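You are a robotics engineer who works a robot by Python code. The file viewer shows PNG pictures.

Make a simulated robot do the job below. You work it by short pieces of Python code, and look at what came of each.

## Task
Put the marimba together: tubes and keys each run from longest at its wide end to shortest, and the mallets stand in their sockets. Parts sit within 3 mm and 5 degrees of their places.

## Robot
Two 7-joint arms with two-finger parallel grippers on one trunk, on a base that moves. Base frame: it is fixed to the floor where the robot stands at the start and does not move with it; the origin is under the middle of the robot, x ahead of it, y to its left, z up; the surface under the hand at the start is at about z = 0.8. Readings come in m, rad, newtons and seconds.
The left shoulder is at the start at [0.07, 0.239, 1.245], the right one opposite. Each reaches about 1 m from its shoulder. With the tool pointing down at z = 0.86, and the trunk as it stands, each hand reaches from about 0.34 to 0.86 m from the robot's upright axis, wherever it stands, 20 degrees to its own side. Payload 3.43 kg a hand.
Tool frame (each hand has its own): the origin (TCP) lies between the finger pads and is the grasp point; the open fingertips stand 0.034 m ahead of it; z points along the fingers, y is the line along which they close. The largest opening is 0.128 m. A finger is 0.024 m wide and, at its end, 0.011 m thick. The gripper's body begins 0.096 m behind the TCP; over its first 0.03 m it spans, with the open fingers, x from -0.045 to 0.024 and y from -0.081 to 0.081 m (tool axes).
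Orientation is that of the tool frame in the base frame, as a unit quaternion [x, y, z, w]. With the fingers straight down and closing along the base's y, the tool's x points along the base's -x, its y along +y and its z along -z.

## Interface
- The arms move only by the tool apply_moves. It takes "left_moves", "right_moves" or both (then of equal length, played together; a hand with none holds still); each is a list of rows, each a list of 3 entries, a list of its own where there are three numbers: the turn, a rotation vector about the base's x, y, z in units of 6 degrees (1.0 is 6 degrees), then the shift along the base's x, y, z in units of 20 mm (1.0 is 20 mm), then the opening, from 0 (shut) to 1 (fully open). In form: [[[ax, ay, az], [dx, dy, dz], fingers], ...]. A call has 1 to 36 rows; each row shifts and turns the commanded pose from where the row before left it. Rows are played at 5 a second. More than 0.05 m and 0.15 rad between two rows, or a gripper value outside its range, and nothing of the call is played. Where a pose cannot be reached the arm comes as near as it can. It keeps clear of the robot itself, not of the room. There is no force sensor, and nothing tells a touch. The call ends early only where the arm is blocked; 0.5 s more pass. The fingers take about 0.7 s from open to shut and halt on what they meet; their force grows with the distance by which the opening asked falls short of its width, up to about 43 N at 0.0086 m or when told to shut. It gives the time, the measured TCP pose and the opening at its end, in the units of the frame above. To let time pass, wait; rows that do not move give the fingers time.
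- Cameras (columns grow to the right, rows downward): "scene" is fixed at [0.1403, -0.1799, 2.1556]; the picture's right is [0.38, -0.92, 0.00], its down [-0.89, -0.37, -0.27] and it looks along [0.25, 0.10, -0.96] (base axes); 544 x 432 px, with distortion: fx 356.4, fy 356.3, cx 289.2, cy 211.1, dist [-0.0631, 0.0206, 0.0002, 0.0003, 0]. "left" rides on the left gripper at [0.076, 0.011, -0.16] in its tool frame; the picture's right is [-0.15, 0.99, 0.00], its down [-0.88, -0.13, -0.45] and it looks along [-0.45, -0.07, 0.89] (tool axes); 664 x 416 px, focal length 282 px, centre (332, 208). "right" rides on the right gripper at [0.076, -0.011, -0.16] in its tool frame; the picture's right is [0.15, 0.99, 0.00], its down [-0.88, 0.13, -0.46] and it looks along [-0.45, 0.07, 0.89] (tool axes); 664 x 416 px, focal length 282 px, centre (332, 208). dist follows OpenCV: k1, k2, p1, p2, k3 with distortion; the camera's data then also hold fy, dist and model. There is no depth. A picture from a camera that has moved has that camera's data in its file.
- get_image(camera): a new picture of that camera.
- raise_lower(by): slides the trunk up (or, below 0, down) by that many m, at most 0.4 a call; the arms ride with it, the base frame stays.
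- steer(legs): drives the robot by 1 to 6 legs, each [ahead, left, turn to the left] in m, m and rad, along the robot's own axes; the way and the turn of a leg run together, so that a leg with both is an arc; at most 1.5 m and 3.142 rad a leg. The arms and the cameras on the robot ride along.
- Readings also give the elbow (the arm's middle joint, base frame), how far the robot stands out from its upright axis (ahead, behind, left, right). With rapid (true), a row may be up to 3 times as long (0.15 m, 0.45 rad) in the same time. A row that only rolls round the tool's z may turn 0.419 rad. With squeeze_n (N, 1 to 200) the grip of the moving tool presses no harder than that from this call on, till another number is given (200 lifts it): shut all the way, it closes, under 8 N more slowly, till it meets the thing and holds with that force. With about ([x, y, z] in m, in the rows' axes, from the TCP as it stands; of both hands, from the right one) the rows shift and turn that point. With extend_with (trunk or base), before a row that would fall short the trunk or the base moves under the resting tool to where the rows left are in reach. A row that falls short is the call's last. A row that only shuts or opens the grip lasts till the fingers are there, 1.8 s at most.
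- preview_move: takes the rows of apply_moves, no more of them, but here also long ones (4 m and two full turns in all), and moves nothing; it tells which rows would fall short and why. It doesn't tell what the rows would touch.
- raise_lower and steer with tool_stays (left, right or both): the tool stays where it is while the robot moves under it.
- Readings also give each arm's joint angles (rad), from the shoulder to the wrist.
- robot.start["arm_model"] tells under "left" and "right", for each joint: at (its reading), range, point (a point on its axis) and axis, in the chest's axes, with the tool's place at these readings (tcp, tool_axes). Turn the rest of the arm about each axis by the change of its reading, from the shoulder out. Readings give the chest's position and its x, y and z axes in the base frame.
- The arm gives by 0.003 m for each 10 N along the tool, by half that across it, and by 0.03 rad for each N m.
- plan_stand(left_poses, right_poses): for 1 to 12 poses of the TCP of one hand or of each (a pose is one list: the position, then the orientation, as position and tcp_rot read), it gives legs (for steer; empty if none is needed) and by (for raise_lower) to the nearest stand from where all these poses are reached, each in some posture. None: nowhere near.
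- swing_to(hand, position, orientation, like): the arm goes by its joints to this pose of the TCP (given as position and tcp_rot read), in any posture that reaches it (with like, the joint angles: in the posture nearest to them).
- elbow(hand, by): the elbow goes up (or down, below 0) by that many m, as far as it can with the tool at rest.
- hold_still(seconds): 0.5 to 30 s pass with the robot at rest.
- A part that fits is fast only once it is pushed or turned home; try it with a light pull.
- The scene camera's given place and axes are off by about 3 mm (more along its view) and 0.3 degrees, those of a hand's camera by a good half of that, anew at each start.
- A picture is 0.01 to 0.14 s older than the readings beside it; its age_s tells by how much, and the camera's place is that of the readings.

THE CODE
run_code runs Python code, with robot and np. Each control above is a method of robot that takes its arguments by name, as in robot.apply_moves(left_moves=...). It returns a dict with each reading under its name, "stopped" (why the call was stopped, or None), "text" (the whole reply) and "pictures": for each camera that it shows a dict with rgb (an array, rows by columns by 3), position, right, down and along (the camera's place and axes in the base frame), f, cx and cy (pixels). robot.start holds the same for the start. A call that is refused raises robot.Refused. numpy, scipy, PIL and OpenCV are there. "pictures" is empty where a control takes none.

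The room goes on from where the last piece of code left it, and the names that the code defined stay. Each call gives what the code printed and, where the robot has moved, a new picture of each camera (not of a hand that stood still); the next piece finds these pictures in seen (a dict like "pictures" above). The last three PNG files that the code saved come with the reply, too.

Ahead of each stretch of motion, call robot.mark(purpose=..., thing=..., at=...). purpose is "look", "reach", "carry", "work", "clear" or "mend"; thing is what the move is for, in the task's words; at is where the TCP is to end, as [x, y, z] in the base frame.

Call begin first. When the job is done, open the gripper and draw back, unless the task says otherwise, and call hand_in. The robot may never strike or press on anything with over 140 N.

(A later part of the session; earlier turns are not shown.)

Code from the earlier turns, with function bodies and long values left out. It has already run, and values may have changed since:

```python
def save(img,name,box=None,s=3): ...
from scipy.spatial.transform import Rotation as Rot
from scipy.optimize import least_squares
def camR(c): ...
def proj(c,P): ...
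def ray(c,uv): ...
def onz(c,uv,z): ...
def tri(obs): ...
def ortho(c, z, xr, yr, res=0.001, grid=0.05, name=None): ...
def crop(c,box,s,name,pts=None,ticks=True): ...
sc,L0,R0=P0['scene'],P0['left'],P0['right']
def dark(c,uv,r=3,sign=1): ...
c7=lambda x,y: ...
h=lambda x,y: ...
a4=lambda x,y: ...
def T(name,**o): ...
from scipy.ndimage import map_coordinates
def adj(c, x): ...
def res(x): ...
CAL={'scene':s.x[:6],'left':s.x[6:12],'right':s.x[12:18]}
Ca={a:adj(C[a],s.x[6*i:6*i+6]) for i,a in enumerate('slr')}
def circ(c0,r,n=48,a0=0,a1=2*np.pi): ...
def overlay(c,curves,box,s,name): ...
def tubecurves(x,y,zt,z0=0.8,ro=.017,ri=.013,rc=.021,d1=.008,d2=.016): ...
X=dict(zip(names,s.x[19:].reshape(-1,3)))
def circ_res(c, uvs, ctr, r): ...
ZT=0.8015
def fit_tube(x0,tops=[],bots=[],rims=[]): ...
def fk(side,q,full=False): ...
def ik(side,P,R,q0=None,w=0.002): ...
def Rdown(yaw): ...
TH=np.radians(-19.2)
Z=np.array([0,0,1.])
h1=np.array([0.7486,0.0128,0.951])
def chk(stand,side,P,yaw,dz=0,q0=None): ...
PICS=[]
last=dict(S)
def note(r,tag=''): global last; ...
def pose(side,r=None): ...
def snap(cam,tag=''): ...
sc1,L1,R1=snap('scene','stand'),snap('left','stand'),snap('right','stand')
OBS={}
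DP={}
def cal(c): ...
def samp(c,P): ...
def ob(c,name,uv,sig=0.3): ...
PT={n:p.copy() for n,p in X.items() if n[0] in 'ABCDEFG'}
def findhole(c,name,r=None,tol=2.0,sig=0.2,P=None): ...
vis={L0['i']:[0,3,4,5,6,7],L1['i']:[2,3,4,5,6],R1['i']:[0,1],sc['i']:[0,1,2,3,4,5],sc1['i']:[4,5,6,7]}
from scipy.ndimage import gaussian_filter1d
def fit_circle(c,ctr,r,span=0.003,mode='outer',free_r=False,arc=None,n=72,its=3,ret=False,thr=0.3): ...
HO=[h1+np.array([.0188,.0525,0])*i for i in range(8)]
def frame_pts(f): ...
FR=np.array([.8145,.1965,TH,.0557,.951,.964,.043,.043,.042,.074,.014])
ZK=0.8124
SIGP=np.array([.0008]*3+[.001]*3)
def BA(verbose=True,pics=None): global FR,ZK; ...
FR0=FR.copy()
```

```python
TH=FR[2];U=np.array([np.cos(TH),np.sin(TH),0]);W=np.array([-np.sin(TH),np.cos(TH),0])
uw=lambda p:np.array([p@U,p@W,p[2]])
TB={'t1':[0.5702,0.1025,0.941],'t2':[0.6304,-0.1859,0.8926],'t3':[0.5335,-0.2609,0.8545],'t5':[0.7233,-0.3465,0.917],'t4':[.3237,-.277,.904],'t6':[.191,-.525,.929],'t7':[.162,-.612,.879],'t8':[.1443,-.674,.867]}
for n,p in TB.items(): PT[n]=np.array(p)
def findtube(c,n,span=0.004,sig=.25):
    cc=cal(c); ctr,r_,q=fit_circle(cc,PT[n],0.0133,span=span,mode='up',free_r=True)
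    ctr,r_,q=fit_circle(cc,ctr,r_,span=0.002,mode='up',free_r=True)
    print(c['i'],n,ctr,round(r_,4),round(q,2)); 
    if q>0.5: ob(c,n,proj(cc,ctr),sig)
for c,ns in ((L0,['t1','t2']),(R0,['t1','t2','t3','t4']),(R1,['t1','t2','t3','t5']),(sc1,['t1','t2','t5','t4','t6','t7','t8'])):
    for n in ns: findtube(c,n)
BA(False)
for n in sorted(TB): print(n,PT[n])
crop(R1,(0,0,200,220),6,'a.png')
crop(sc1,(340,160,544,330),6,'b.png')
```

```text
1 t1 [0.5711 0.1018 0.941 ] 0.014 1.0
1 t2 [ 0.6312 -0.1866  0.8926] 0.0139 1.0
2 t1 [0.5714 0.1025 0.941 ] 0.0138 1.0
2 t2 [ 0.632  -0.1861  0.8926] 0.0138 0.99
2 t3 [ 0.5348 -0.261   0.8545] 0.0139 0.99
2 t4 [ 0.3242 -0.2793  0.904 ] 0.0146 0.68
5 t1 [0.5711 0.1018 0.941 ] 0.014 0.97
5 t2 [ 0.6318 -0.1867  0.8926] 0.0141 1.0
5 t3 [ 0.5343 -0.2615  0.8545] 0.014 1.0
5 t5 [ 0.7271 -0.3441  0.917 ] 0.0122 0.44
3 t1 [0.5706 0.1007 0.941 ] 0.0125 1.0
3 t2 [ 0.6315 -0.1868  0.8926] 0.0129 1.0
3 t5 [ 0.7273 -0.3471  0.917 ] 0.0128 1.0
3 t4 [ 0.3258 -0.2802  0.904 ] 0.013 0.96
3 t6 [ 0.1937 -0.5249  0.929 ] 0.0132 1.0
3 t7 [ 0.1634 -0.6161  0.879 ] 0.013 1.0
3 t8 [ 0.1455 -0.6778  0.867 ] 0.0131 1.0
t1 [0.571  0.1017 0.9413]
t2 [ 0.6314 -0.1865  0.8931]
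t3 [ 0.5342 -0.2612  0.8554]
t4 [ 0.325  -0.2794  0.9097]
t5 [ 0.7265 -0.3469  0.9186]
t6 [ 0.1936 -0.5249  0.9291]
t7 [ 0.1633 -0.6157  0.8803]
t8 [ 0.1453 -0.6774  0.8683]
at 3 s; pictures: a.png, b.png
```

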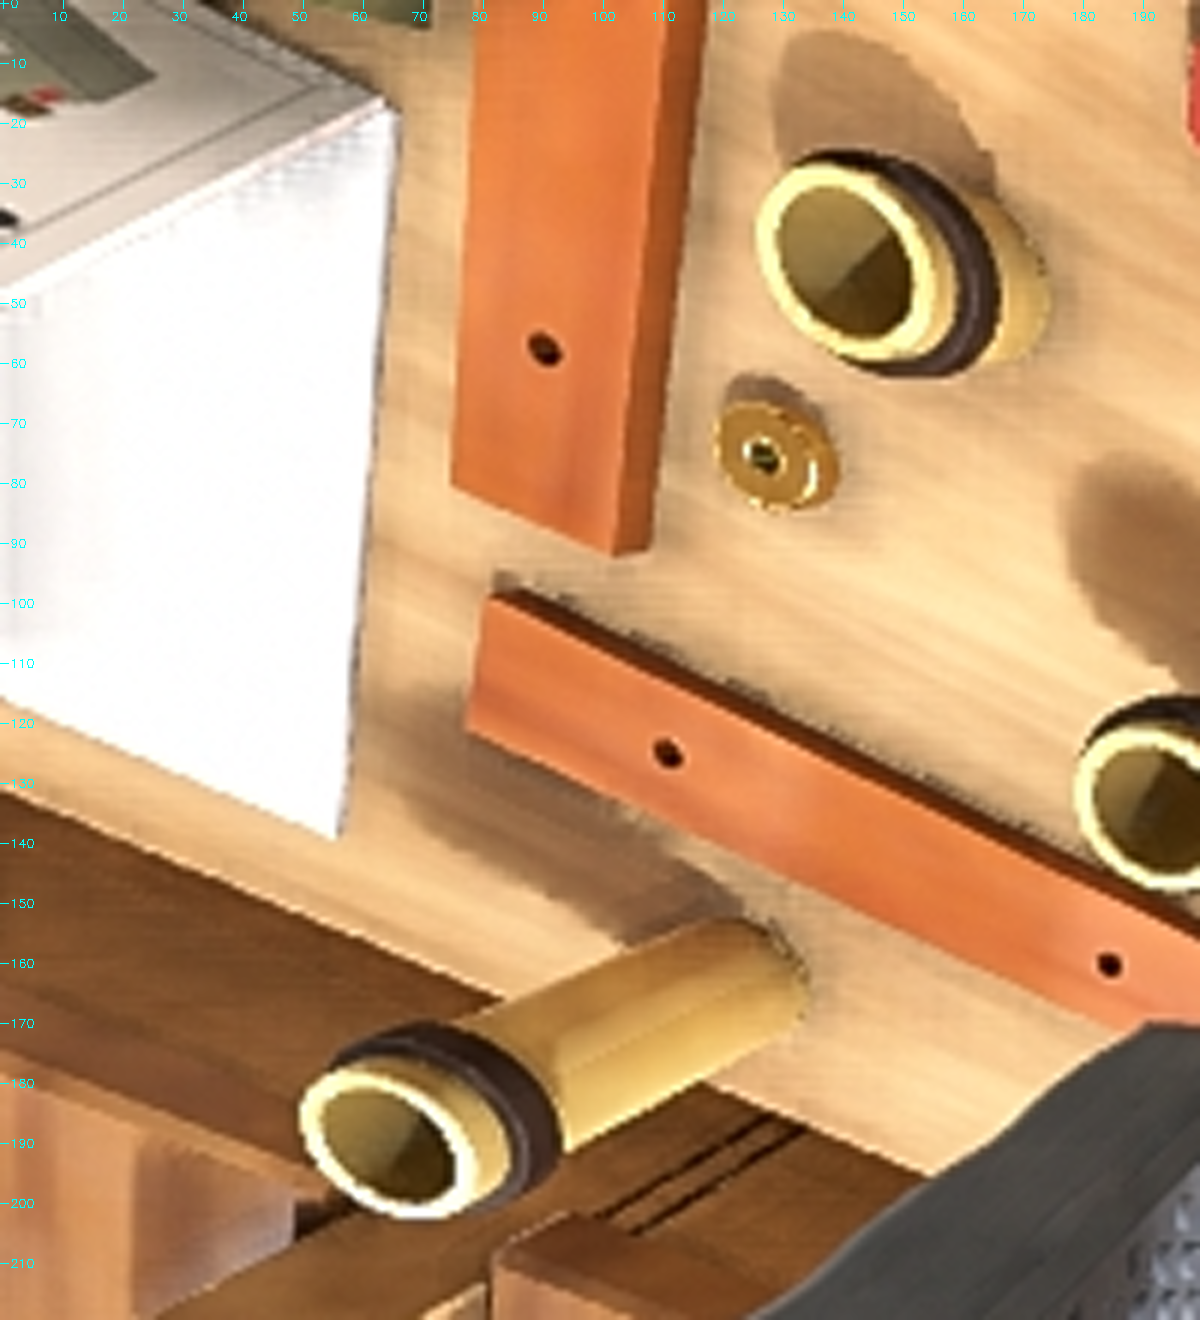

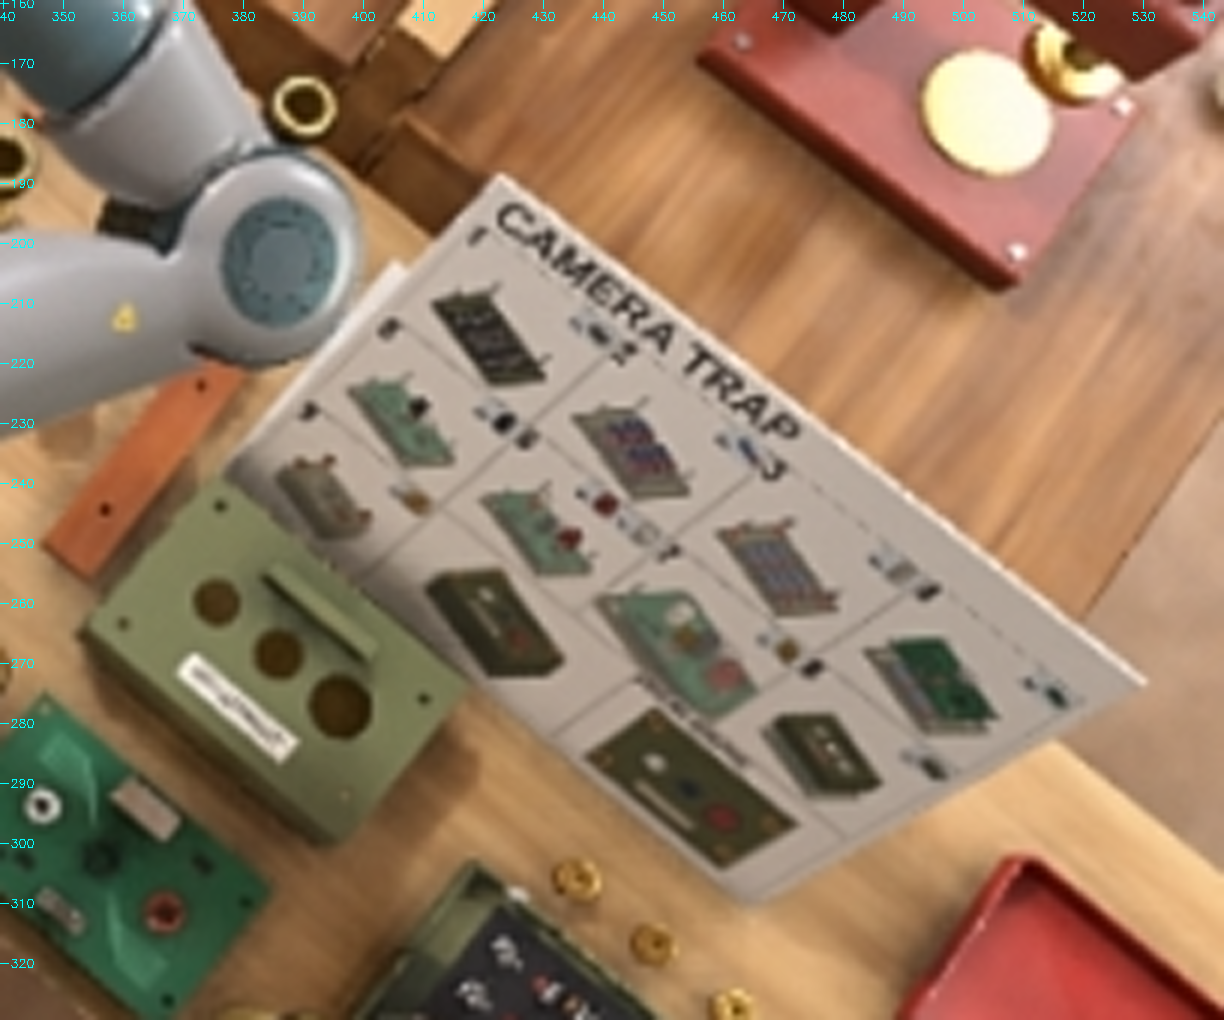

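```python
cs=cal(sc1)
b0=onz(cs,(377,237),ZT);b1=onz(cs,(465,310),ZT);print(uw(b0),uw(b1),uw(onz(cal(R1),(65,17),ZT)),uw(onz(cal(R1),(56,139),ZT)))
for z in (1.05,1.1,1.13,1.16): print(z,uw(onz(cs,(422.5,188.5),z)),uw(onz(cs,(530,273),z)))
cc=cal(R1); ob(R1,'t5',proj(cc,fit_circle(cc,onz(cc,(64.5,190),.917),0.0139,span=.003,mode='up')[0]),.25); BA(False); print(PT['t5'])
from scipy.spatial.transform import Slerp
CMD={s_:dict(p=pose(s_)[0],R=pose(s_)[1],g=1.0) for s_ in ('left','right')}
GW=0.128
def RY(yaw_deg): return Rdown(np.radians(yaw_deg))
def plan(side,wps,v=0.04,w=0.12,acc=0.3,blend=0.04,n=None,vend=None):
    """wps: list of (pos,R or None,grip or None). returns poses per row"""
    c=CMD[side]; P=[c['p']];Rs=[c['R']];G=[c['g']]
    for p,R,g in wps:
        P.append(np.array(p,float));Rs.append(Rs[-1] if R is None else R);G.append(G[-1] if g is None else g)
    RV=[np.zeros(3)]
    Ro=Rot.from_matrix(Rs)
    seg=[max(np.linalg.norm(P[i+1]-P[i])/v,(Ro[i+1]*Ro[i].inv()).magnitude()/w,1e-4) for i in range(len(P)-1)]
    t=np.r_[0,np.cumsum(seg)]; sl=Slerp(t,Ro); P=np.array(P)
    lin=lambda s:np.array([np.interp(s,t,P[:,k]) for k in range(3)])
    def pos(s):
        for i in range(1,len(t)-1):
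            b=min(blend/v,seg[i-1]/2,seg[i]/2)
            if b>0 and abs(s-t[i])<b:
                a=(s-t[i]+b)/(2*b); return (1-a)**2*lin(t[i]-b)+2*a*(1-a)*P[i]+a*a*lin(t[i]+b)
        return lin(s)
    L=t[-1]; Ta=1/acc
    Tt=L+Ta if L>Ta else 2*np.sqrt(L/acc)
    N=max(int(np.ceil(Tt)),1) if n is None else max(n,int(np.ceil(Tt)))
    def prof(x):
        ta=min(Ta,Tt/2); vm=acc*ta
        if x<ta: return .5*acc*x*x
        if x>Tt-ta: return L-.5*acc*(Tt-x)**2
        return .5*acc*ta*ta+vm*(x-ta)
    out=[]
    for k in range(1,N+1):
        s=min(max(prof(Tt*k/N),0),L); out.append((pos(s),sl(s).as_matrix(),float(np.interp(s,t,G))))
    return out
def rows_of(side,poses):
    p,R=CMD[side]['p'],CMD[side]['R']; rows=[]
    for p2,R2,g in poses:
        rows.append([(Rot.from_matrix(R2@R.T).as_rotvec()/np.radians(6)).tolist(),((p2-p)/0.02).tolist(),float(np.clip(g,0,1))]); p,R=p2,R2
    return rows
def report(side):
    p,R=pose(side); c=CMD[side]
    print(side,'at',p,'err mm',np.round((p-c['p'])*1000,1),'rot mrad',np.round(Rot.from_matrix(R@c['R'].T).as_rotvec()*1000,1),'grip',last[side+'_grip_width'],'q',last[side+'_joint angles'],'elb',last[side+'_elbow'],'ch',last['chest position'])
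def play(pl,preview=False,**kw):
    N=max(len(v) for v in pl.values())
    pl={s_:v+[v[-1]]*(N-len(v)) for s_,v in pl.items()}
    if preview:
        print(N,robot.preview_move(**{s_+'_moves':rows_of(s_,v) for s_,v in pl.items()})['text']); return
    assert N<=36,N
    r=note(robot.apply_moves(**{s_+'_moves':rows_of(s_,v) for s_,v in pl.items()},**kw))
    for s_,v in pl.items():
        CMD[s_].update(p=v[-1][0],R=v[-1][1],g=v[-1][2]); report(s_)
    return r
def go(side,wps,preview=False,kw={},**k): return play({side:plan(side,wps,**k)},preview,**kw)
def snap(cam,tag=''):
    r=robot.get_image(camera=cam); c=dict(r['pictures'][cam]); c['cam']=cam; c['tag']=tag; c['i']=len(PICS)
    if cam!='scene': c['tcp']=pose(cam); c['q']=np.array(last[cam+'_joint angles']); c['grip']=last[cam+'_grip_width']; c['cmd']=dict(CMD[cam])
    PICS.append(c); return c
YB=np.degrees(TH)
pl={'left':plan('left',[(PT['t1']+[0,0,.085],RY(YB+90),.075/GW)]),'right':plan('right',[(PT['t6']+[0,0,.10],RY(YB-90),.075/GW)])}
print({k:len(v) for k,v in pl.items()})
pl['left']=plan('left',[(PT['t1']+[0,0,.085],RY(YB+90),.075/GW)],n=len(pl['right']))
play(pl,preview=True)
```

```text
[ 0.627  -0.19    0.8015] [ 0.6343 -0.6099  0.8015] [ 0.6213 -0.1914  0.8015] [ 0.8125 -0.1871  0.8015]
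1.05 [ 0.7777 -0.1874  1.05  ] [ 0.7864 -0.6118  1.05  ]
1.1 [ 0.7513 -0.1845  1.1   ] [ 0.7595 -0.5897  1.1   ]
1.13 [ 0.7354 -0.1827  1.13  ] [ 0.7434 -0.5764  1.13  ]
1.16 [ 0.7195 -0.1809  1.16  ] [ 0.7273 -0.5631  1.16  ]
[ 0.7234 -0.3459  0.9264]
{'left': 17, 'right': 20}
20 every row is in reach
at 3 s; pictures: scene
```

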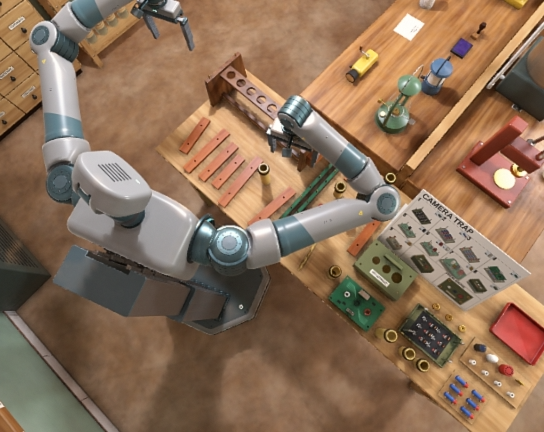

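```python
robot.mark(purpose='reach',thing='the longest tubes',at=(PT['t1']+[0,0,.015]).tolist())
r=play(pl); print(r['text'])
L2,R2=snap('left','over t1'),snap('right','over t6')
```

```text
left at [0.5706 0.1024 1.0265] err mm [-0.4  0.7  0.2] rot mrad [ 1.1 -1.6 -4.7] grip 0.0754 q [1.676, -0.073, -1.621, 1.803, -1.485, 1.492, -0.059] elb [0.6353, 0.4354, 1.2868] ch [0.1436, 0.2533, 1.2453]
right at [ 0.1932 -0.5258  1.0299] err mm [-0.5 -0.8  0.8] rot mrad [ 0.5  2.8 -3.1] grip 0.0752 q [1.431, 2.375, -1.518, 1.768, -1.484, 1.508, -1.822] elb [-0.07, -0.3042, 1.2859] ch [0.1436, 0.2533, 1.2453]
time_s: 8.1
left_position: [0.5706, 0.1024, 1.0265]
left_tcp_rot: [-0.572, 0.82, 0.0, 0.001]
left_grip_width: 0.0754
left_joint angles: [1.676, -0.073, -1.621, 1.803, -1.485, 1.492, -0.059]
left_elbow: [0.6353, 0.4354, 1.2868]
right_position: [0.1932, -0.5258, 1.0299]
right_tcp_rot: [0.82, 0.573, -0.001, -0.001]
right_grip_width: 0.0752
right_joint angles: [1.431, 2.375, -1.518, 1.768, -1.484, 1.508, -1.822]
right_elbow: [-0.07, -0.3042, 1.2859]
left joints allow a turn about the tool's z of: [2.793, -3.316]
right joints allow a turn about the tool's z of: [4.887, -1.047]
trunk travel left (down, up): [-0.725, 0.215]
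robot x, y, heading: [0.1392, 0.2575, 0.007]
stands out: [0.565, 0.299, 0.3, 0.836]
chest position: [0.1436, 0.2533, 1.2453]
chest axes: [[1.0, 0.0071, -0.0016], [-0.0071, 1.0, 0.0027], [0.0016, -0.0027, 1.0]]
at 8 s; pictures: scene, right, left
```

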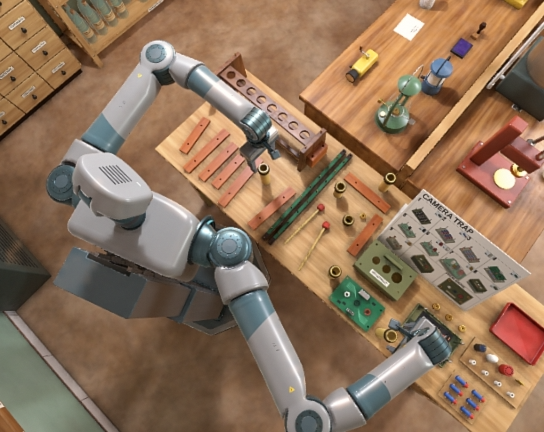

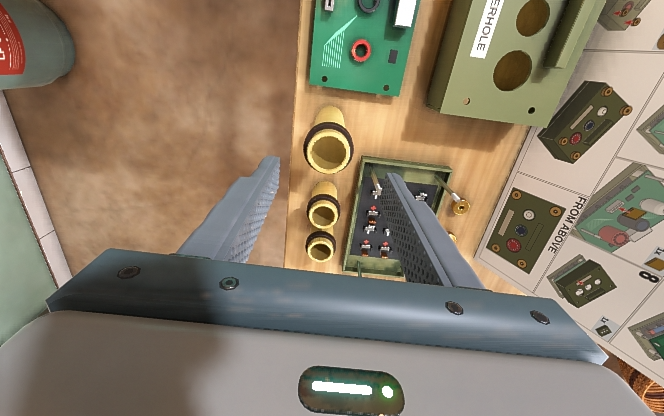

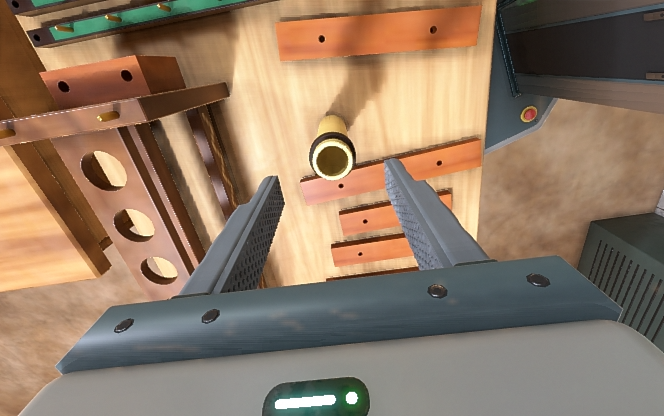

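```python
sc2=snap('scene')
for c in (L2,sc2): print([n for n in PT if n[0] in 'ABCDEFGH' and findhole(c,n,tol=3) is not None])
def findhk(c,ks,span=0.004):
    cc=cal(c)
    for k in ks:
        ctr,r_,q=fit_circle(cc,PT['h%d'%k],0.0185,span=span,free_r=True); print('h',k,np.round((ctr-PT['h%d'%k])*1000,1),round(r_,4),round(q,2))
        if q>0.6: ob(c,'h%d'%k,proj(cc,ctr),0.3)
findhk(L2,[0,1,2])
ob(L2,'sn',dark(L2,(126,75.5),8),.4);ob(L2,'sf',dark(L2,(63.5,86.5),8),.4)
def findtube(c,n,uv=None,span=0.004,sig=.25):
    cc=cal(c); p=PT[n] if uv is None else onz(cc,uv,PT[n][2])
    ctr,r_,q=fit_circle(cc,p,0.0139,span=span,mode='up',free_r=True)
    ctr,r_,q=fit_circle(cc,ctr,r_,span=0.002,mode='up',free_r=True)
    print(c['i'],n,ctr,'r',round(r_,4),'q',round(q,2),'z from size',round(cc['position'][2]-(cc['position'][2]-ctr[2])*0.014/r_,4)) 
    if q>0.5: ob(c,n,proj(cc,ctr),sig)
    return ctr
findtube(L2,'t1')
findtube(R2,'t6',(328,153));findtube(R2,'t7',(323,213));findtube(R2,'t8',(320,250))
BA()
for n in sorted(TB): print(n,PT[n])
def tubecurves(x,y,zt,z0=ZT): return [circ([x,y,zt],.017),circ([x,y,zt],.014),circ([x,y,zt-.012],.021),circ([x,y,zt-.02],.021),circ([x,y,z0],.017)]
overlay(cal(R2),sum([tubecurves(*PT[n]) for n in ('t6','t7','t8')],[]),(250,95,480,290),6,'a.png')
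overlay(cal(L2),tubecurves(*PT['t1']),(240,100,440,260),7,'b.png')
```

```text
['C0', 'D0', 'E0', 'E1', 'F0', 'F1']
['C0', 'C1', 'D0', 'D1', 'E1', 'F0', 'F1', 'G0', 'H0', 'H1']
h 0 [1.3 1.3 0. ] 0.0188 0.83
h 1 [1.5 1.5 0. ] 0.0187 0.96
h 2 [1.9 1.8 0. ] 0.0187 0.99
6 t1 [0.5718 0.1029 0.9413] r 0.0141 q 0.9 z from size 0.9435
7 t6 [ 0.191  -0.5235  0.9291] r 0.0161 q 0.83 z from size 0.9637
7 t7 [ 0.1637 -0.6148  0.8803] r 0.014 q 0.97 z from size 0.881
7 t8 [ 0.1458 -0.6756  0.8684] r 0.014 q 1.0 z from size 0.8672
cost 61.0 n 428 FR [ 0.8163  0.1963 -0.3473  0.056   0.9499  0.9623  0.0442  0.0438  0.0433  0.0716  0.0163] ZK 0.8138
scene [ 0.0099  0.3774 -0.195  -0.835   1.3411 -1.5241]
left [-0.2902 -0.8327  0.0663  1.5063  0.5932  0.7631]
right [ 1.0074  1.2044 -0.0037 -0.5465  1.5658  2.1694]
1 left [-0.  -0.1  0.9 -0.7  0.   0.2] rms 0.13 {}
2 right [-0.4  0.6  0.1 -1.1  0.3 -0.1] rms 0.07 {}
3 scene [0. 0. 0. 0. 0. 0.] rms 0.14 {}
4 left [-0.   0.2 -0.9  0.1 -0.1 -0. ] rms 0.14 {}
5 right [ 0.7 -0.4 -0.2  1.  -0.1  0.4] rms 0.15 {}
6 left [-0.  -0.3  0.   0.8  0.1 -0.1] rms 0.13 {}
8 scene [0. 0. 0. 0. 0. 0.] rms 0.28 {}
7 right [-0.1  0.   0.   0.  -0.1  0. ] rms 0.01 {}
t1 [0.5709 0.1022 0.9416]
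t2 [ 0.6314 -0.1855  0.8936]
t3 [ 0.5344 -0.2602  0.8557]
t4 [ 0.3255 -0.2787  0.9097]
t5 [ 0.7234 -0.3446  0.9267]
t6 [ 0.1932 -0.5171  0.9532]
t7 [ 0.1643 -0.6147  0.8811]
t8 [ 0.1461 -0.6769  0.8671]
at 8 s; pictures: a.png, b.png
```

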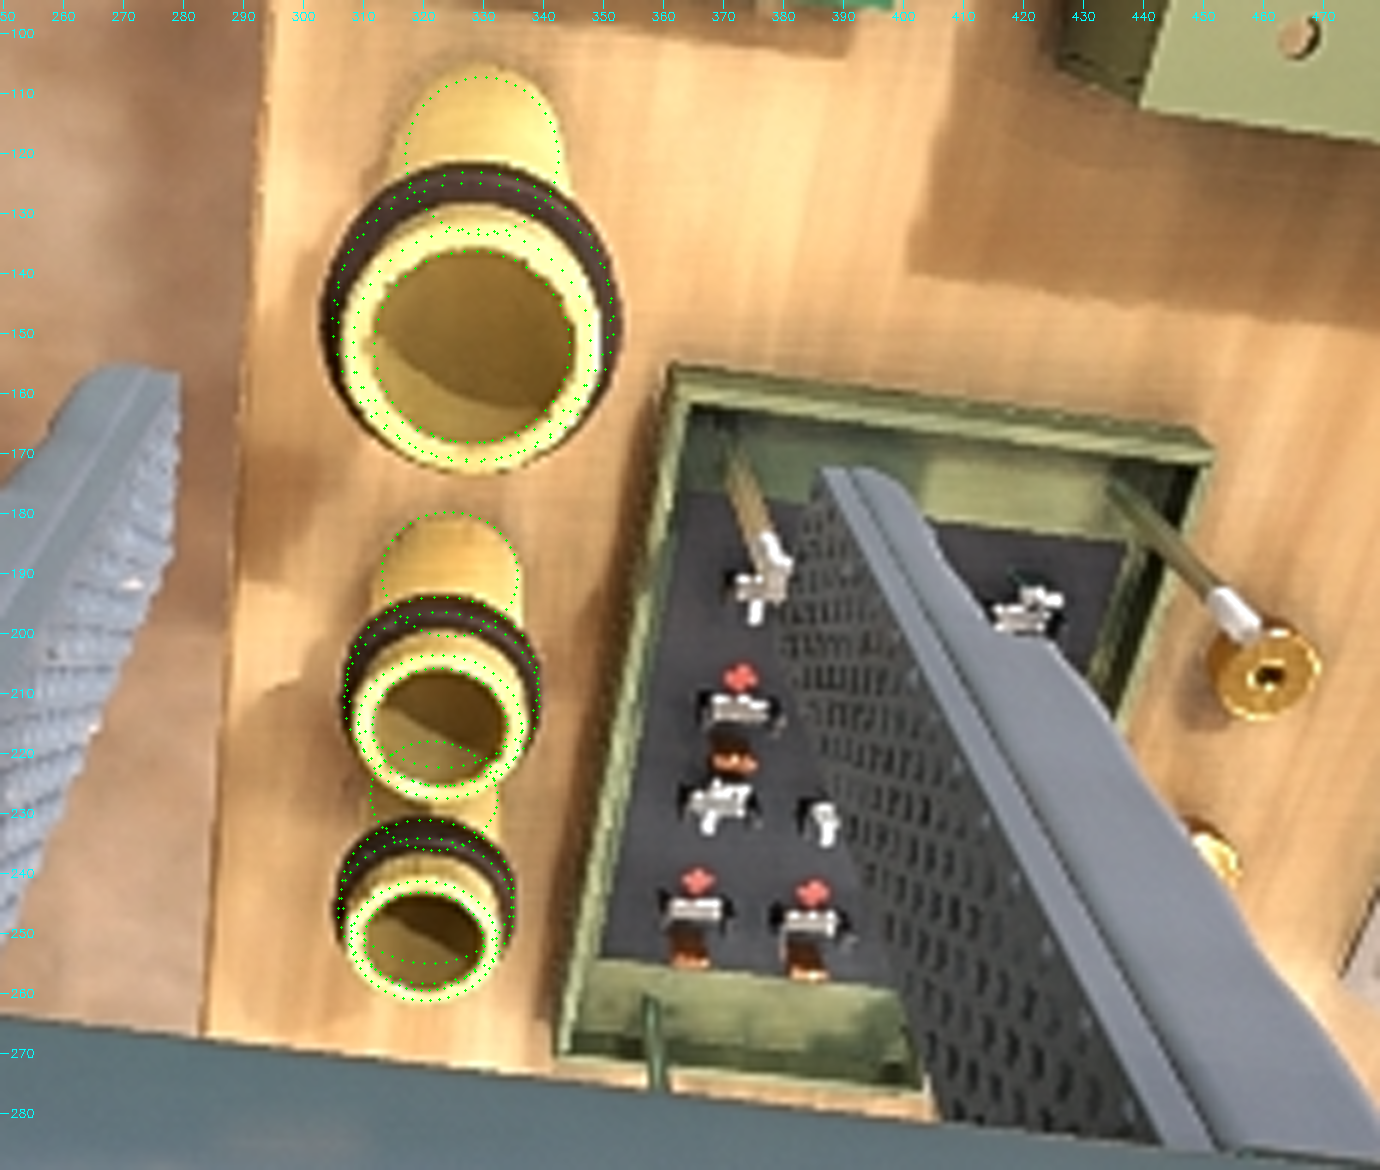

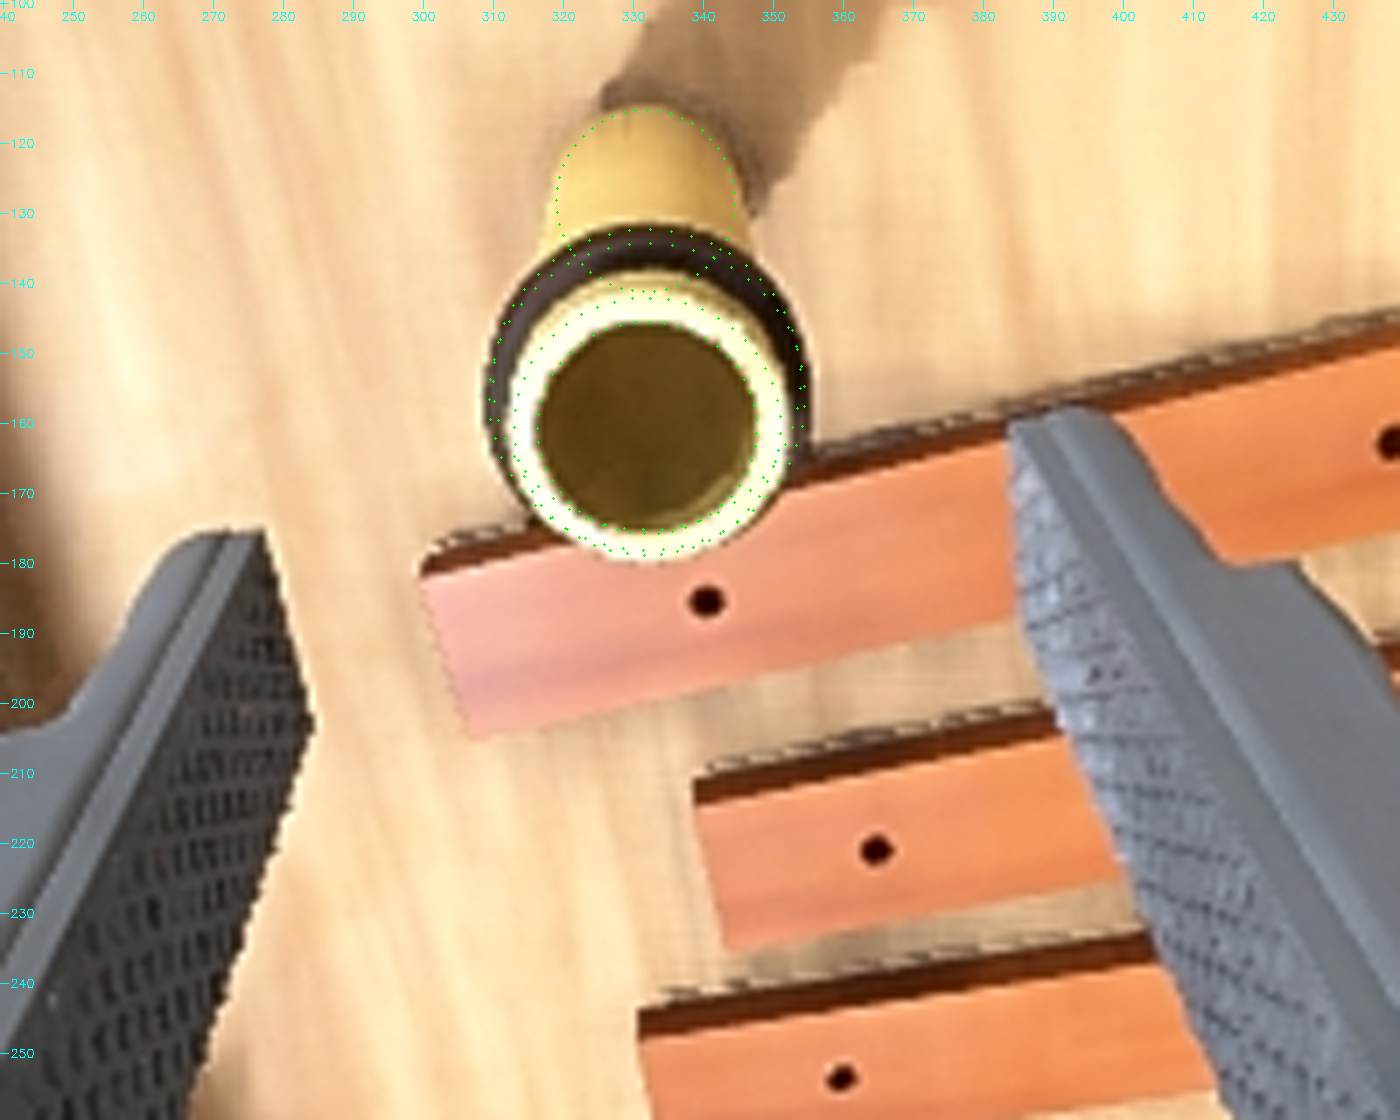

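```python
MNT={}
for s_ in ('left','right'):
    cs_=[c for c in PICS if c['cam']==s_]
    o=np.mean([(c['position']-c['tcp'][0])@c['tcp'][1] for c in cs_],0); Rm=Rot.from_matrix([(camR(c)@c['tcp'][1]).T for c in cs_]).mean().as_matrix().T
    print(s_,o,Rm.ravel())
def nominal(s_):
    sg=1 if s_=='left' else -1
    R=np.array([[-0.1478*sg,0.989,0],[-0.8807,-0.1316*sg,-0.455],[-0.450,-0.0672*sg,0.8905]])
    u_,_,vt=np.linalg.svd(R); R=u_@vt
    return dict(position=np.array([0.076,0.0113*sg,-0.16]),right=R[0],down=R[1],along=R[2],f=281.7,cx=332.,cy=208.)
def toolcam(s_): return adj(nominal(s_),CAL[s_])
for s_,g,pix in (('left',.0754,[(277,175.3),(383.7,160),(284.5,202.5)]),('left',.128,[(241.5,180.3),(421.7,154.7),(250.5,208.5),(421.7,185)]),('right',.0752,[(279.3,156.7),(386.8,172.5)]),('right',.128,[(421,177.3),(413,206),(241.5,151.5)])):
    tc=toolcam(s_); print(s_,g,[onz(tc,uv,0.034)[:2]*1000 for uv in pix])
st=(0.142,0.256,0.007)
for stand in (st,(0.142,0.256,0.12),(0.155,0.29,0.007),(0.155,0.29,0.06)):
  print(stand)
  for n,P in (('h7 hi',PT['h7']+[0,0,.185]),('h7 lo',PT['h7']+[0,0,.035]),('t8',PT['t8']+[0,0,.014])):
    q,e=chk(stand,'right',P,YB-90); print('  ',n,np.round(q,2),round(e,4))
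```

```text
left [ 0.0747  0.0108 -0.1595] [-0.1476  0.989  -0.0014 -0.88   -0.132  -0.4562 -0.4514 -0.0661  0.8899]
right [ 0.0763 -0.0116 -0.16  ] [ 0.1465  0.9892  0.0001 -0.8805  0.1305 -0.4557 -0.4508  0.0666  0.8901]
left 0.0754 [array([ 11.6392, -38.9429]), array([11.6209, 38.6306]), array([-10.6762, -38.4689])]
left 0.128 [array([ 11.7141, -65.6246]), array([11.5063, 65.325 ]), array([-11.8063, -65.5554]), array([-11.6974,  65.2034])]
right 0.0752 [array([ 11.6914, -38.0766]), array([11.2633, 40.1707])]
right 0.128 [array([11.2938, 65.9374]), array([-12.479 ,  66.6381]), array([ 11.5792, -64.5894])]
(0.142, 0.256, 0.007)
   h7 hi [ 1.73 -0.4  -1.31  0.19 -1.74  1.74 -0.62] 0.0042
   h7 lo [ 1.48 -0.32 -1.32  0.4  -1.86  1.6  -0.51] 0.0002
   t8 [ 1.76  2.1  -1.96  0.97 -1.53  1.33 -2.34] 0.0001
(0.142, 0.256, 0.12)
   h7 hi [ 1.64 -0.11 -1.22  0.66 -1.8   1.84 -0.36] 0.0001
   h7 lo [ 1.41 -0.07 -1.24  0.76 -1.93  1.69 -0.32] 0.0001
   t8 [ 1.84  2.23 -1.86  0.88 -1.66  1.41 -2.42] 0.0001
(0.155, 0.29, 0.007)
   h7 hi [ 1.65 -0.18 -1.22  0.65 -1.79  1.83 -0.4 ] 0.0001
   h7 lo [ 1.42 -0.14 -1.25  0.76 -1.92  1.69 -0.36] 0.0001
   t8 [ 1.9   2.01 -2.01  0.68 -1.55  1.38 -2.51] 0.0001
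(0.155, 0.29, 0.06)
   h7 hi [ 1.62 -0.08 -1.2   0.78 -1.8   1.87 -0.32] 0.0001
   h7 lo [ 1.39 -0.05 -1.22  0.87 -1.94  1.72 -0.3 ] 0.0
   t8 [ 1.93  2.06 -1.93  0.62 -1.64  1.41 -2.57] 0.0001
at 8 s; pictures: none, as the robot has not moved
```

```python
findtube(R2,'t6',span=.003)
for c,n in ((L2,'t1'),(R2,'t6'),(R2,'t7'),(R2,'t8')):
    cc=cal(c); d=cc['position']-PT[n]; a=np.arctan2(d[1],d[0])
    for arc in ((a+1.3,a+1.85),(a-1.85,a-1.3)):
        _,_,_,E=fit_circle(cc,PT[n]-[0,0,.012],.022,span=.003,mode='up',arc=arc,n=12,its=1,ret=True); print(n,'collar',np.median(np.linalg.norm(E[:,:2]-PT[n][:2],axis=1)).round(4),end=' ')
    _,_,_,E=fit_circle(cc,np.r_[PT[n][:2],ZT],.0175,span=.004,mode='any',arc=(a-1,a+1),n=20,its=1,ret=True); print('bottom',np.median(np.linalg.norm(E[:,:2]-PT[n][:2],axis=1)).round(4))
crop(R2,(295,100,365,180),14,'a.png')
crop(cal(R1),(170,105,240,160),16,'b.png')
```

```text
7 t6 [ 0.1932 -0.5171  0.9532] r 0.0146 q 0.83 z from size 0.9635
t1 collar 0.0218 t1 collar 0.022 bottom 0.0177
t6 collar 0.023 t6 collar 0.0224 bottom 0.0189
t7 collar 0.0218 t7 collar 0.0214 bottom 0.0163
t8 collar 0.0223 t8 collar 0.0217 bottom 0.0182
at 8 s; pictures: a.png, b.png
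```

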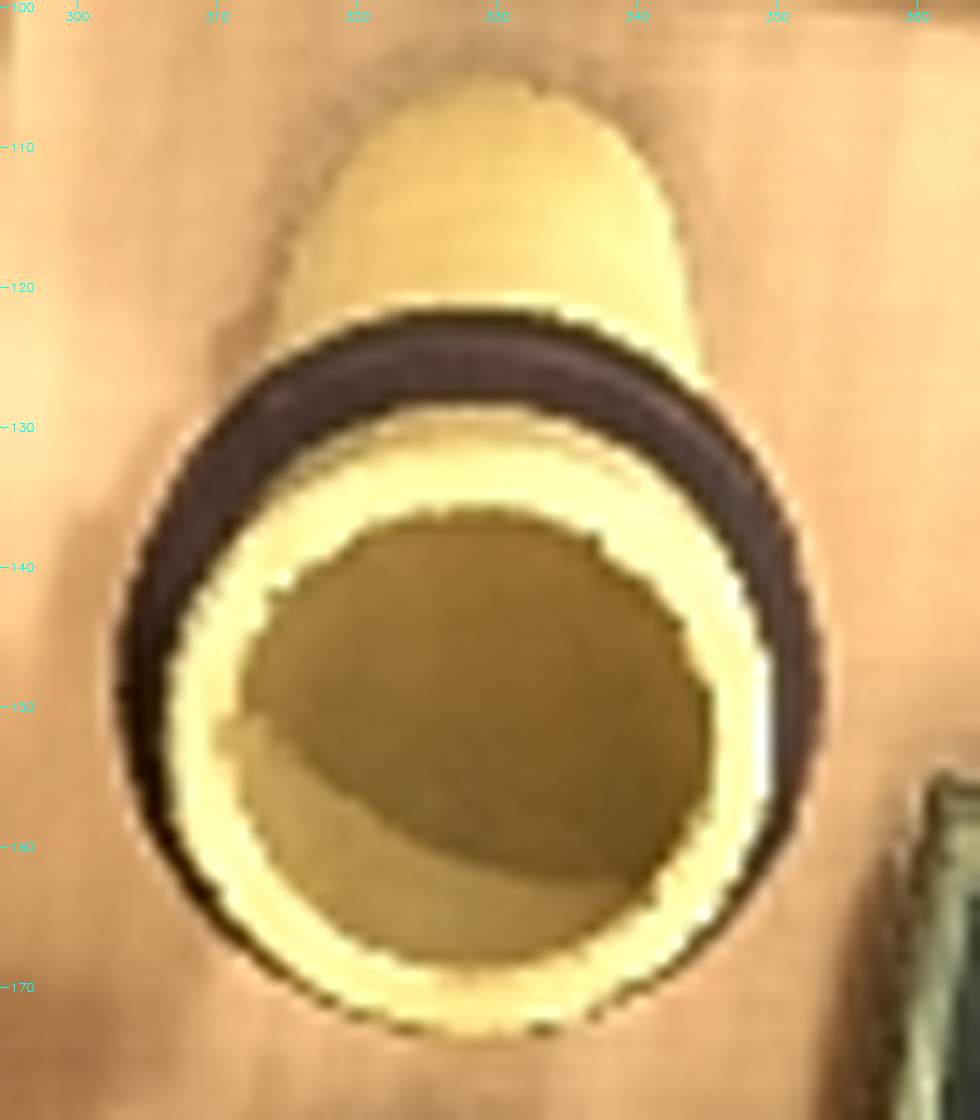

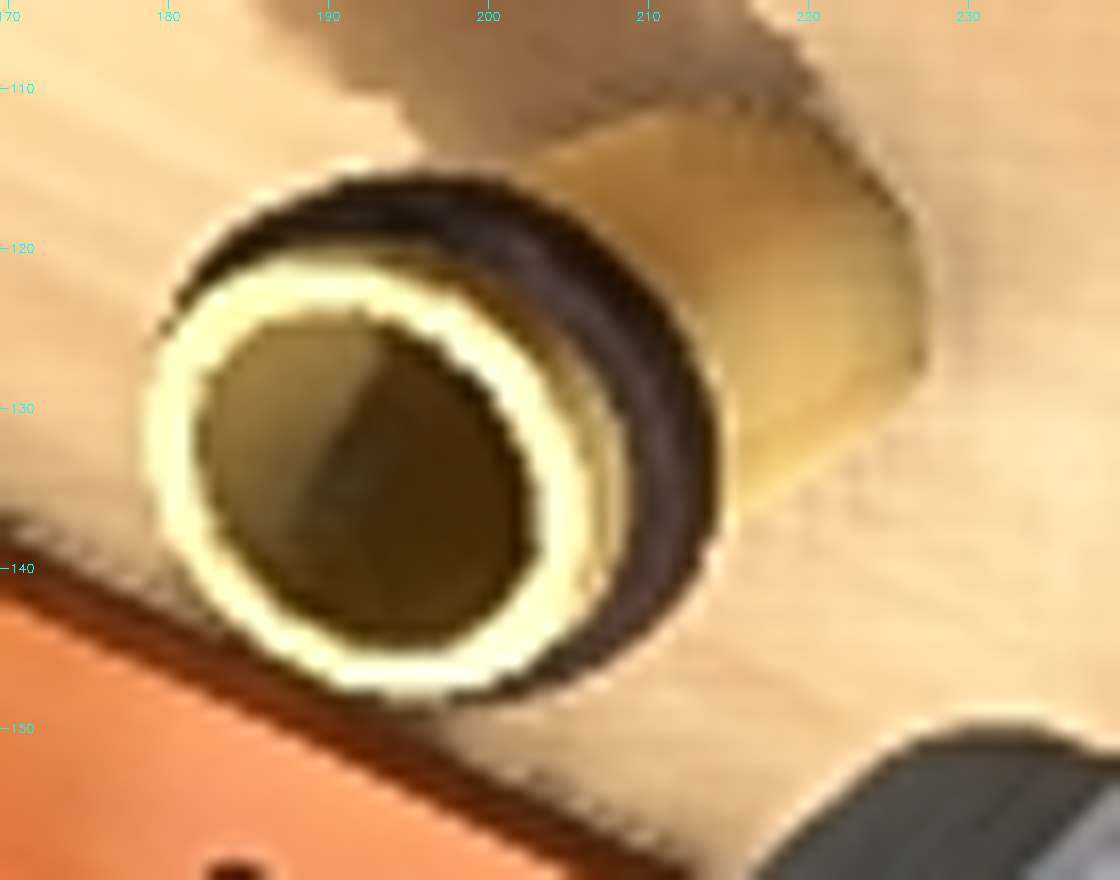

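```python
def nominal(s_):
    sg=1 if s_=='left' else -1
    R=np.array([[-0.147*sg,0.9891,0],[-0.8803,-0.131*sg,-0.456],[-0.451,-0.067*sg,0.890]])
    u_,_,vt=np.linalg.svd(R); R=u_@vt
    return dict(position=np.array([0.0756,0.0112*sg,-0.1598]),right=R[0],down=R[1],along=R[2],f=281.7,cx=332.,cy=208.)
def true_tcp(c,cc=None):
    cc=cc or cal(c); tc=toolcam(c['cam']); R=camR(cc).T@camR(tc); return cc['position']-R@tc['position'],R
PT['t6']=onz(cal(R2),OBS[(R2['i'],'t6')][0],0.9605); del OBS[(sc1['i'],'t6')]
for c in (L2,R2): print(true_tcp(c)[0],c['cmd']['p'])
gl=PT['t1']+[0,0,.016]+(L2['cmd']['p']-true_tcp(L2)[0])*[1,1,0]
gr=PT['t6']+[0,0,.016]+(R2['cmd']['p']-true_tcp(R2)[0])*[1,1,0]
print(gl,gr)
def hold(pl_,g,n=1): return pl_+[(pl_[-1][0],pl_[-1][1],g)]*n
pa=plan('left',[(gl+[0,0,.035],None,.062/GW),(gl,None,None)],v=.025,n=7); pb=plan('right',[(gr+[0,0,.03],None,.062/GW),(gr,None,None)],v=.025,n=7)
r=play({'left':hold(hold(pa,.062/GW),.036/GW),'right':hold(hold(pb,.062/GW),.036/GW)})
L3,R3=snap('left','grip t1'),snap('right','grip t6')
```

```text
[0.5707 0.1019 1.0257] [0.571  0.1017 1.0263]
[ 0.1938 -0.5245  1.0299] [ 0.1937 -0.525   1.0291]
[0.5712 0.102  0.9576] [ 0.1936 -0.5155  0.9765]
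left at [0.5702 0.1035 0.9569] err mm [-1.   1.5 -0.7] rot mrad [-1.6 -1.1 -7.5] grip 0.0421 q [1.578, -0.079, -1.717, 1.799, -1.602, 1.424, -0.051] elb [0.6329, 0.4334, 1.2426] ch [0.1429, 0.2531, 1.2445]
right at [ 0.1926 -0.5139  0.9778] err mm [-1.   1.6  1.3] rot mrad [-1.1  1.6 -1.9] grip 0.0416 q [1.489, 2.381, -1.66, 1.805, -1.552, 1.414, -1.792] elb [-0.0725, -0.3039, 1.269] ch [0.1429, 0.2531, 1.2445]
at 11 s; pictures: scene, right, left
```

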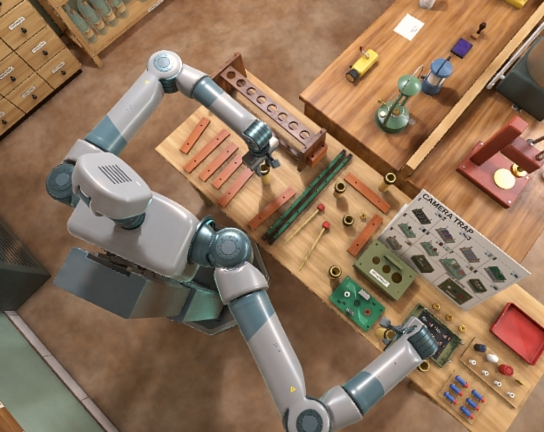

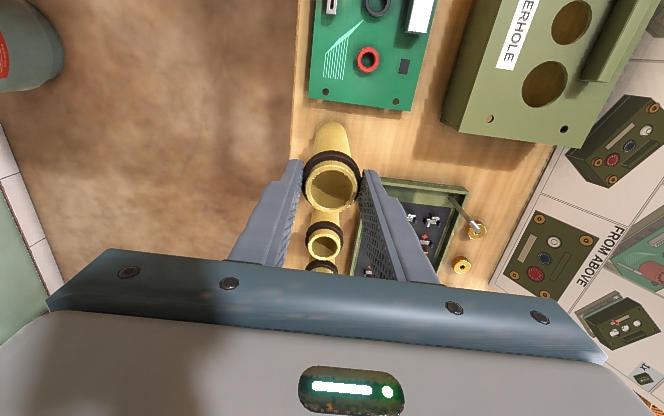

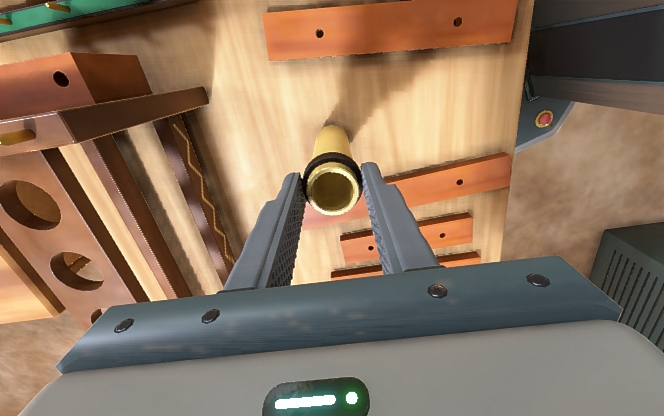

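```python
LEN={'t6':.159,'t1':.140,'t5':.125,'t4':.108,'t2':.092,'t7':.0795,'t8':.066,'t3':.054}
def tcam(c):
    d=toolcam(c['cam']); d['rgb']=c['rgb']; return d
def held_tube(c,n,zt=None,name=None):
    tc=tcam(c)
    top,r_,q=fit_circle(tc,[0,0,.016],.014,span=.003,mode='up',free_r=True)
    top,r_,q=fit_circle(tc,top,r_,span=.0015,mode='up',free_r=True)
    zs=tc['position'][2]+(top[2]-tc['position'][2])*.014/r_
    zt=zs if zt is None else zt
    top=onz(tc,proj(tc,top),zt)
    bot,_,qb,E=fit_circle(tc,top+[0,0,LEN[n]],.0175,span=.0035,mode='any',arc=(-1.2,1.3),n=40,ret=True)
    col,rc,qc=fit_circle(tc,top+[0,0,.02],.022,span=.002,mode='up',arc=(-1.2,1.3),n=40)
    print(n,'top',top*1000,'zsize',round(zs*1000,1),'q',round(q,2),'col',col*1000,round(qc,2),'bot',bot*1000,round(qb,2))
    if name: overlay(tc,[circ(top,.014),circ(top,.0175),circ(top+[0,0,.012],.022),circ(top+[0,0,.02],.022),circ(bot,.0175),E],(280,105,385,225),9,name)
    return top,bot
held_tube(L3,'t1',name='a.png');held_tube(R3,'t6',name='b.png')
```

```text
t1 top [ 2.2702 -0.0896 10.9314] zsize 10.9 q 0.78 col [ 1.3928  0.2402 30.9314] 0.8 bot [  1.8207  -0.1768 150.9314] 0.75
t6 top [ 0.5085  0.7614 13.1112] zsize 13.1 q 0.86 col [-0.3734  0.3263 33.1112] 0.92 bot [ -1.1647   1.5016 172.1112] 0.78
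at 11 s; pictures: a.png, b.png
```

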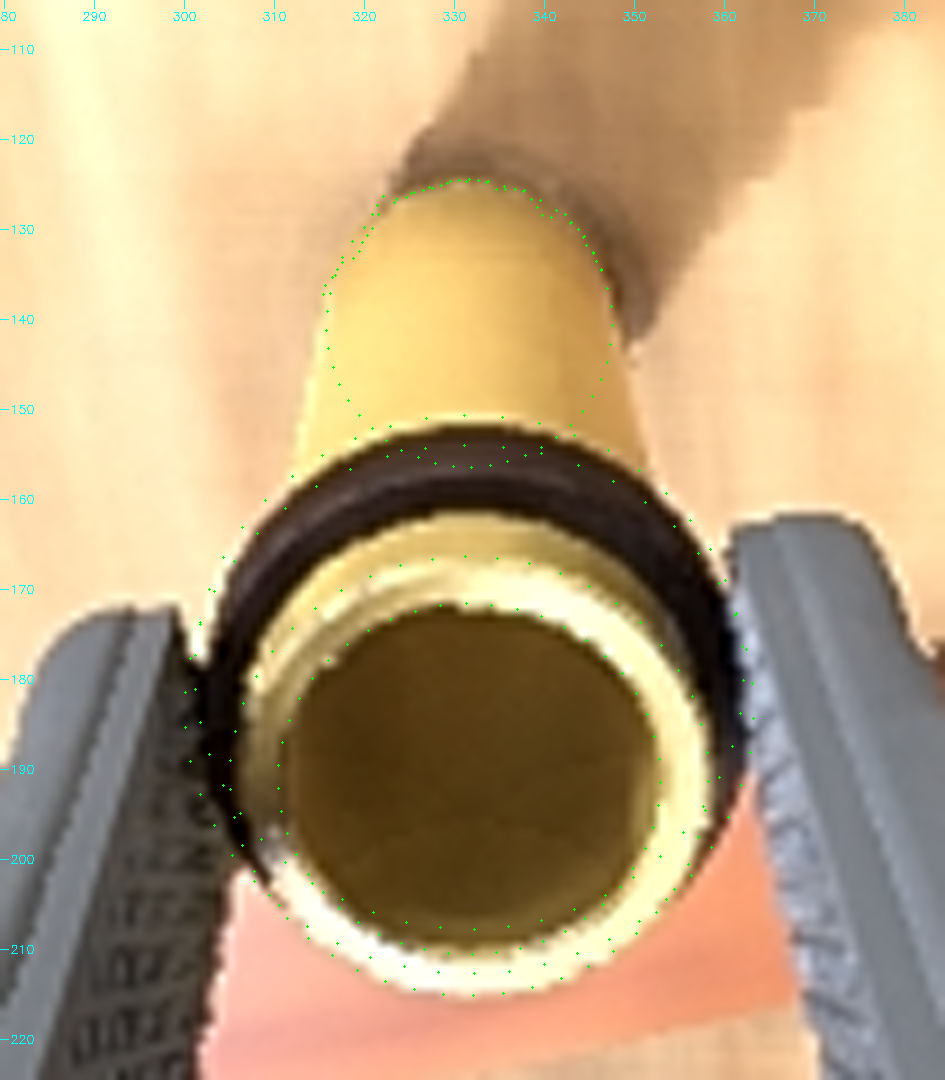

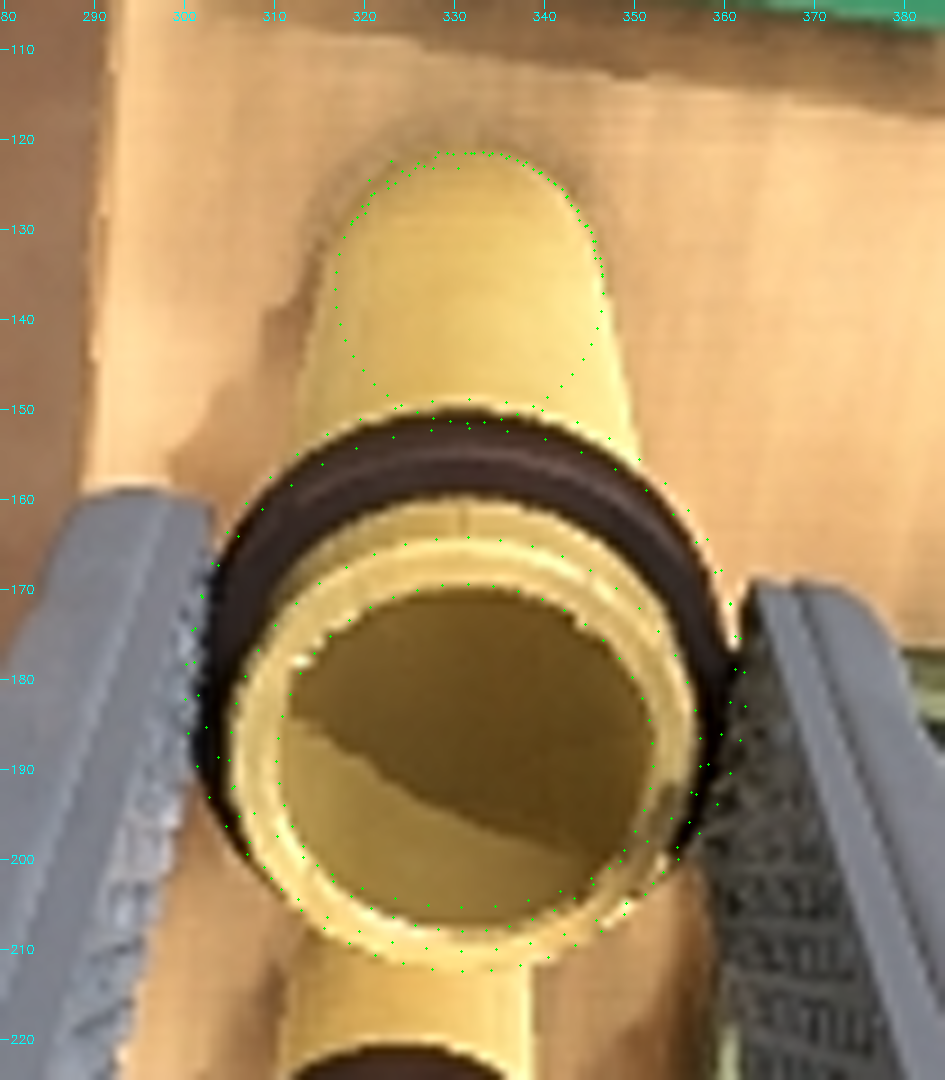

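```python
def steer(legs):
    pre={s_:pose(s_) for s_ in CMD}; b0=np.array(last['robot x, y, heading'])
    r=note(robot.steer(legs=legs),'steer'); b1=np.array(r['robot x, y, heading'])
    Rz=Rot.from_euler('z',b1[2]-b0[2]).as_matrix()
    for s_ in CMD:
        CMD[s_]['p']=np.r_[b1[:2],0]+Rz@(CMD[s_]['p']-np.r_[b0[:2],0]); CMD[s_]['R']=Rz@CMD[s_]['R']; report(s_)
    print('base',b1); return r
robot.mark(purpose='carry',thing='the two longest tubes',at=(PT['h6']+[0,0,.036]).tolist())
pb=plan('right',[(gr+[0,0,.09],None,None),([0.47,-0.24,1.15],None,None)],blend=.06)
pa=plan('left',[(gl+[0,0,.08],None,None),([0.68,0.16,1.125],None,None)],blend=.05,n=len(pb))
r=play({'left':pa,'right':pb})
r=steer([[0,0,0.12]])
L4,R4=snap('left'),snap('right')
held_tube(L4,'t1',.0155);held_tube(R4,'t6',.017)
```

```text
left at [0.6792 0.1613 1.1238] err mm [-0.8  1.3 -1.2] rot mrad [-4.4 -0.7 -7.5] grip 0.0421 q [1.78, 0.07, -1.513, 1.597, -1.365, 1.632, -0.391] elb [0.6274, 0.4989, 1.334] ch [0.1455, 0.2538, 1.2427]
right at [ 0.4686 -0.2402  1.151 ] err mm [-1.4 -0.2  1. ] rot mrad [ 2.1  3.9 -4.7] grip 0.0413 q [1.15, 1.703, -0.703, 2.283, -1.225, 1.868, -0.557] elb [0.1915, -0.4105, 1.2808] ch [0.1455, 0.2538, 1.2427]
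left at [0.6881 0.2246 1.1256] err mm [2.8 3.1 0.6] rot mrad [-1.6 -1.2 -2.9] grip 0.0421 q [1.78, 0.072, -1.513, 1.595, -1.363, 1.632, -0.393] elb [0.5995, 0.5518, 1.3331] ch [0.1472, 0.2557, 1.2434]
right at [ 0.5282 -0.1973  1.1514] err mm [4.8 3.  1.4] rot mrad [ 1.9  4.1 -0.1] grip 0.0413 q [1.148, 1.7, -0.703, 2.281, -1.227, 1.868, -0.559] elb [0.2743, -0.3983, 1.2826] ch [0.1472, 0.2557, 1.2434]
base [0.1368 0.2553 0.124 ]
t1 top [ 0.3899 -0.351  15.5   ] zsize 11.6 q 0.74 col [ 0.2258 -0.0593 35.5   ] 0.92 bot [  0.5735  -0.1886 155.5   ] 0.95
t6 top [-1.2111  0.8215 17.    ] zsize 14.7 q 0.83 col [-1.4462  0.7102 37.    ] 1.0 bot [ -1.8932   0.985  176.    ] 0.8
at 16 s; pictures: scene, right, left
```

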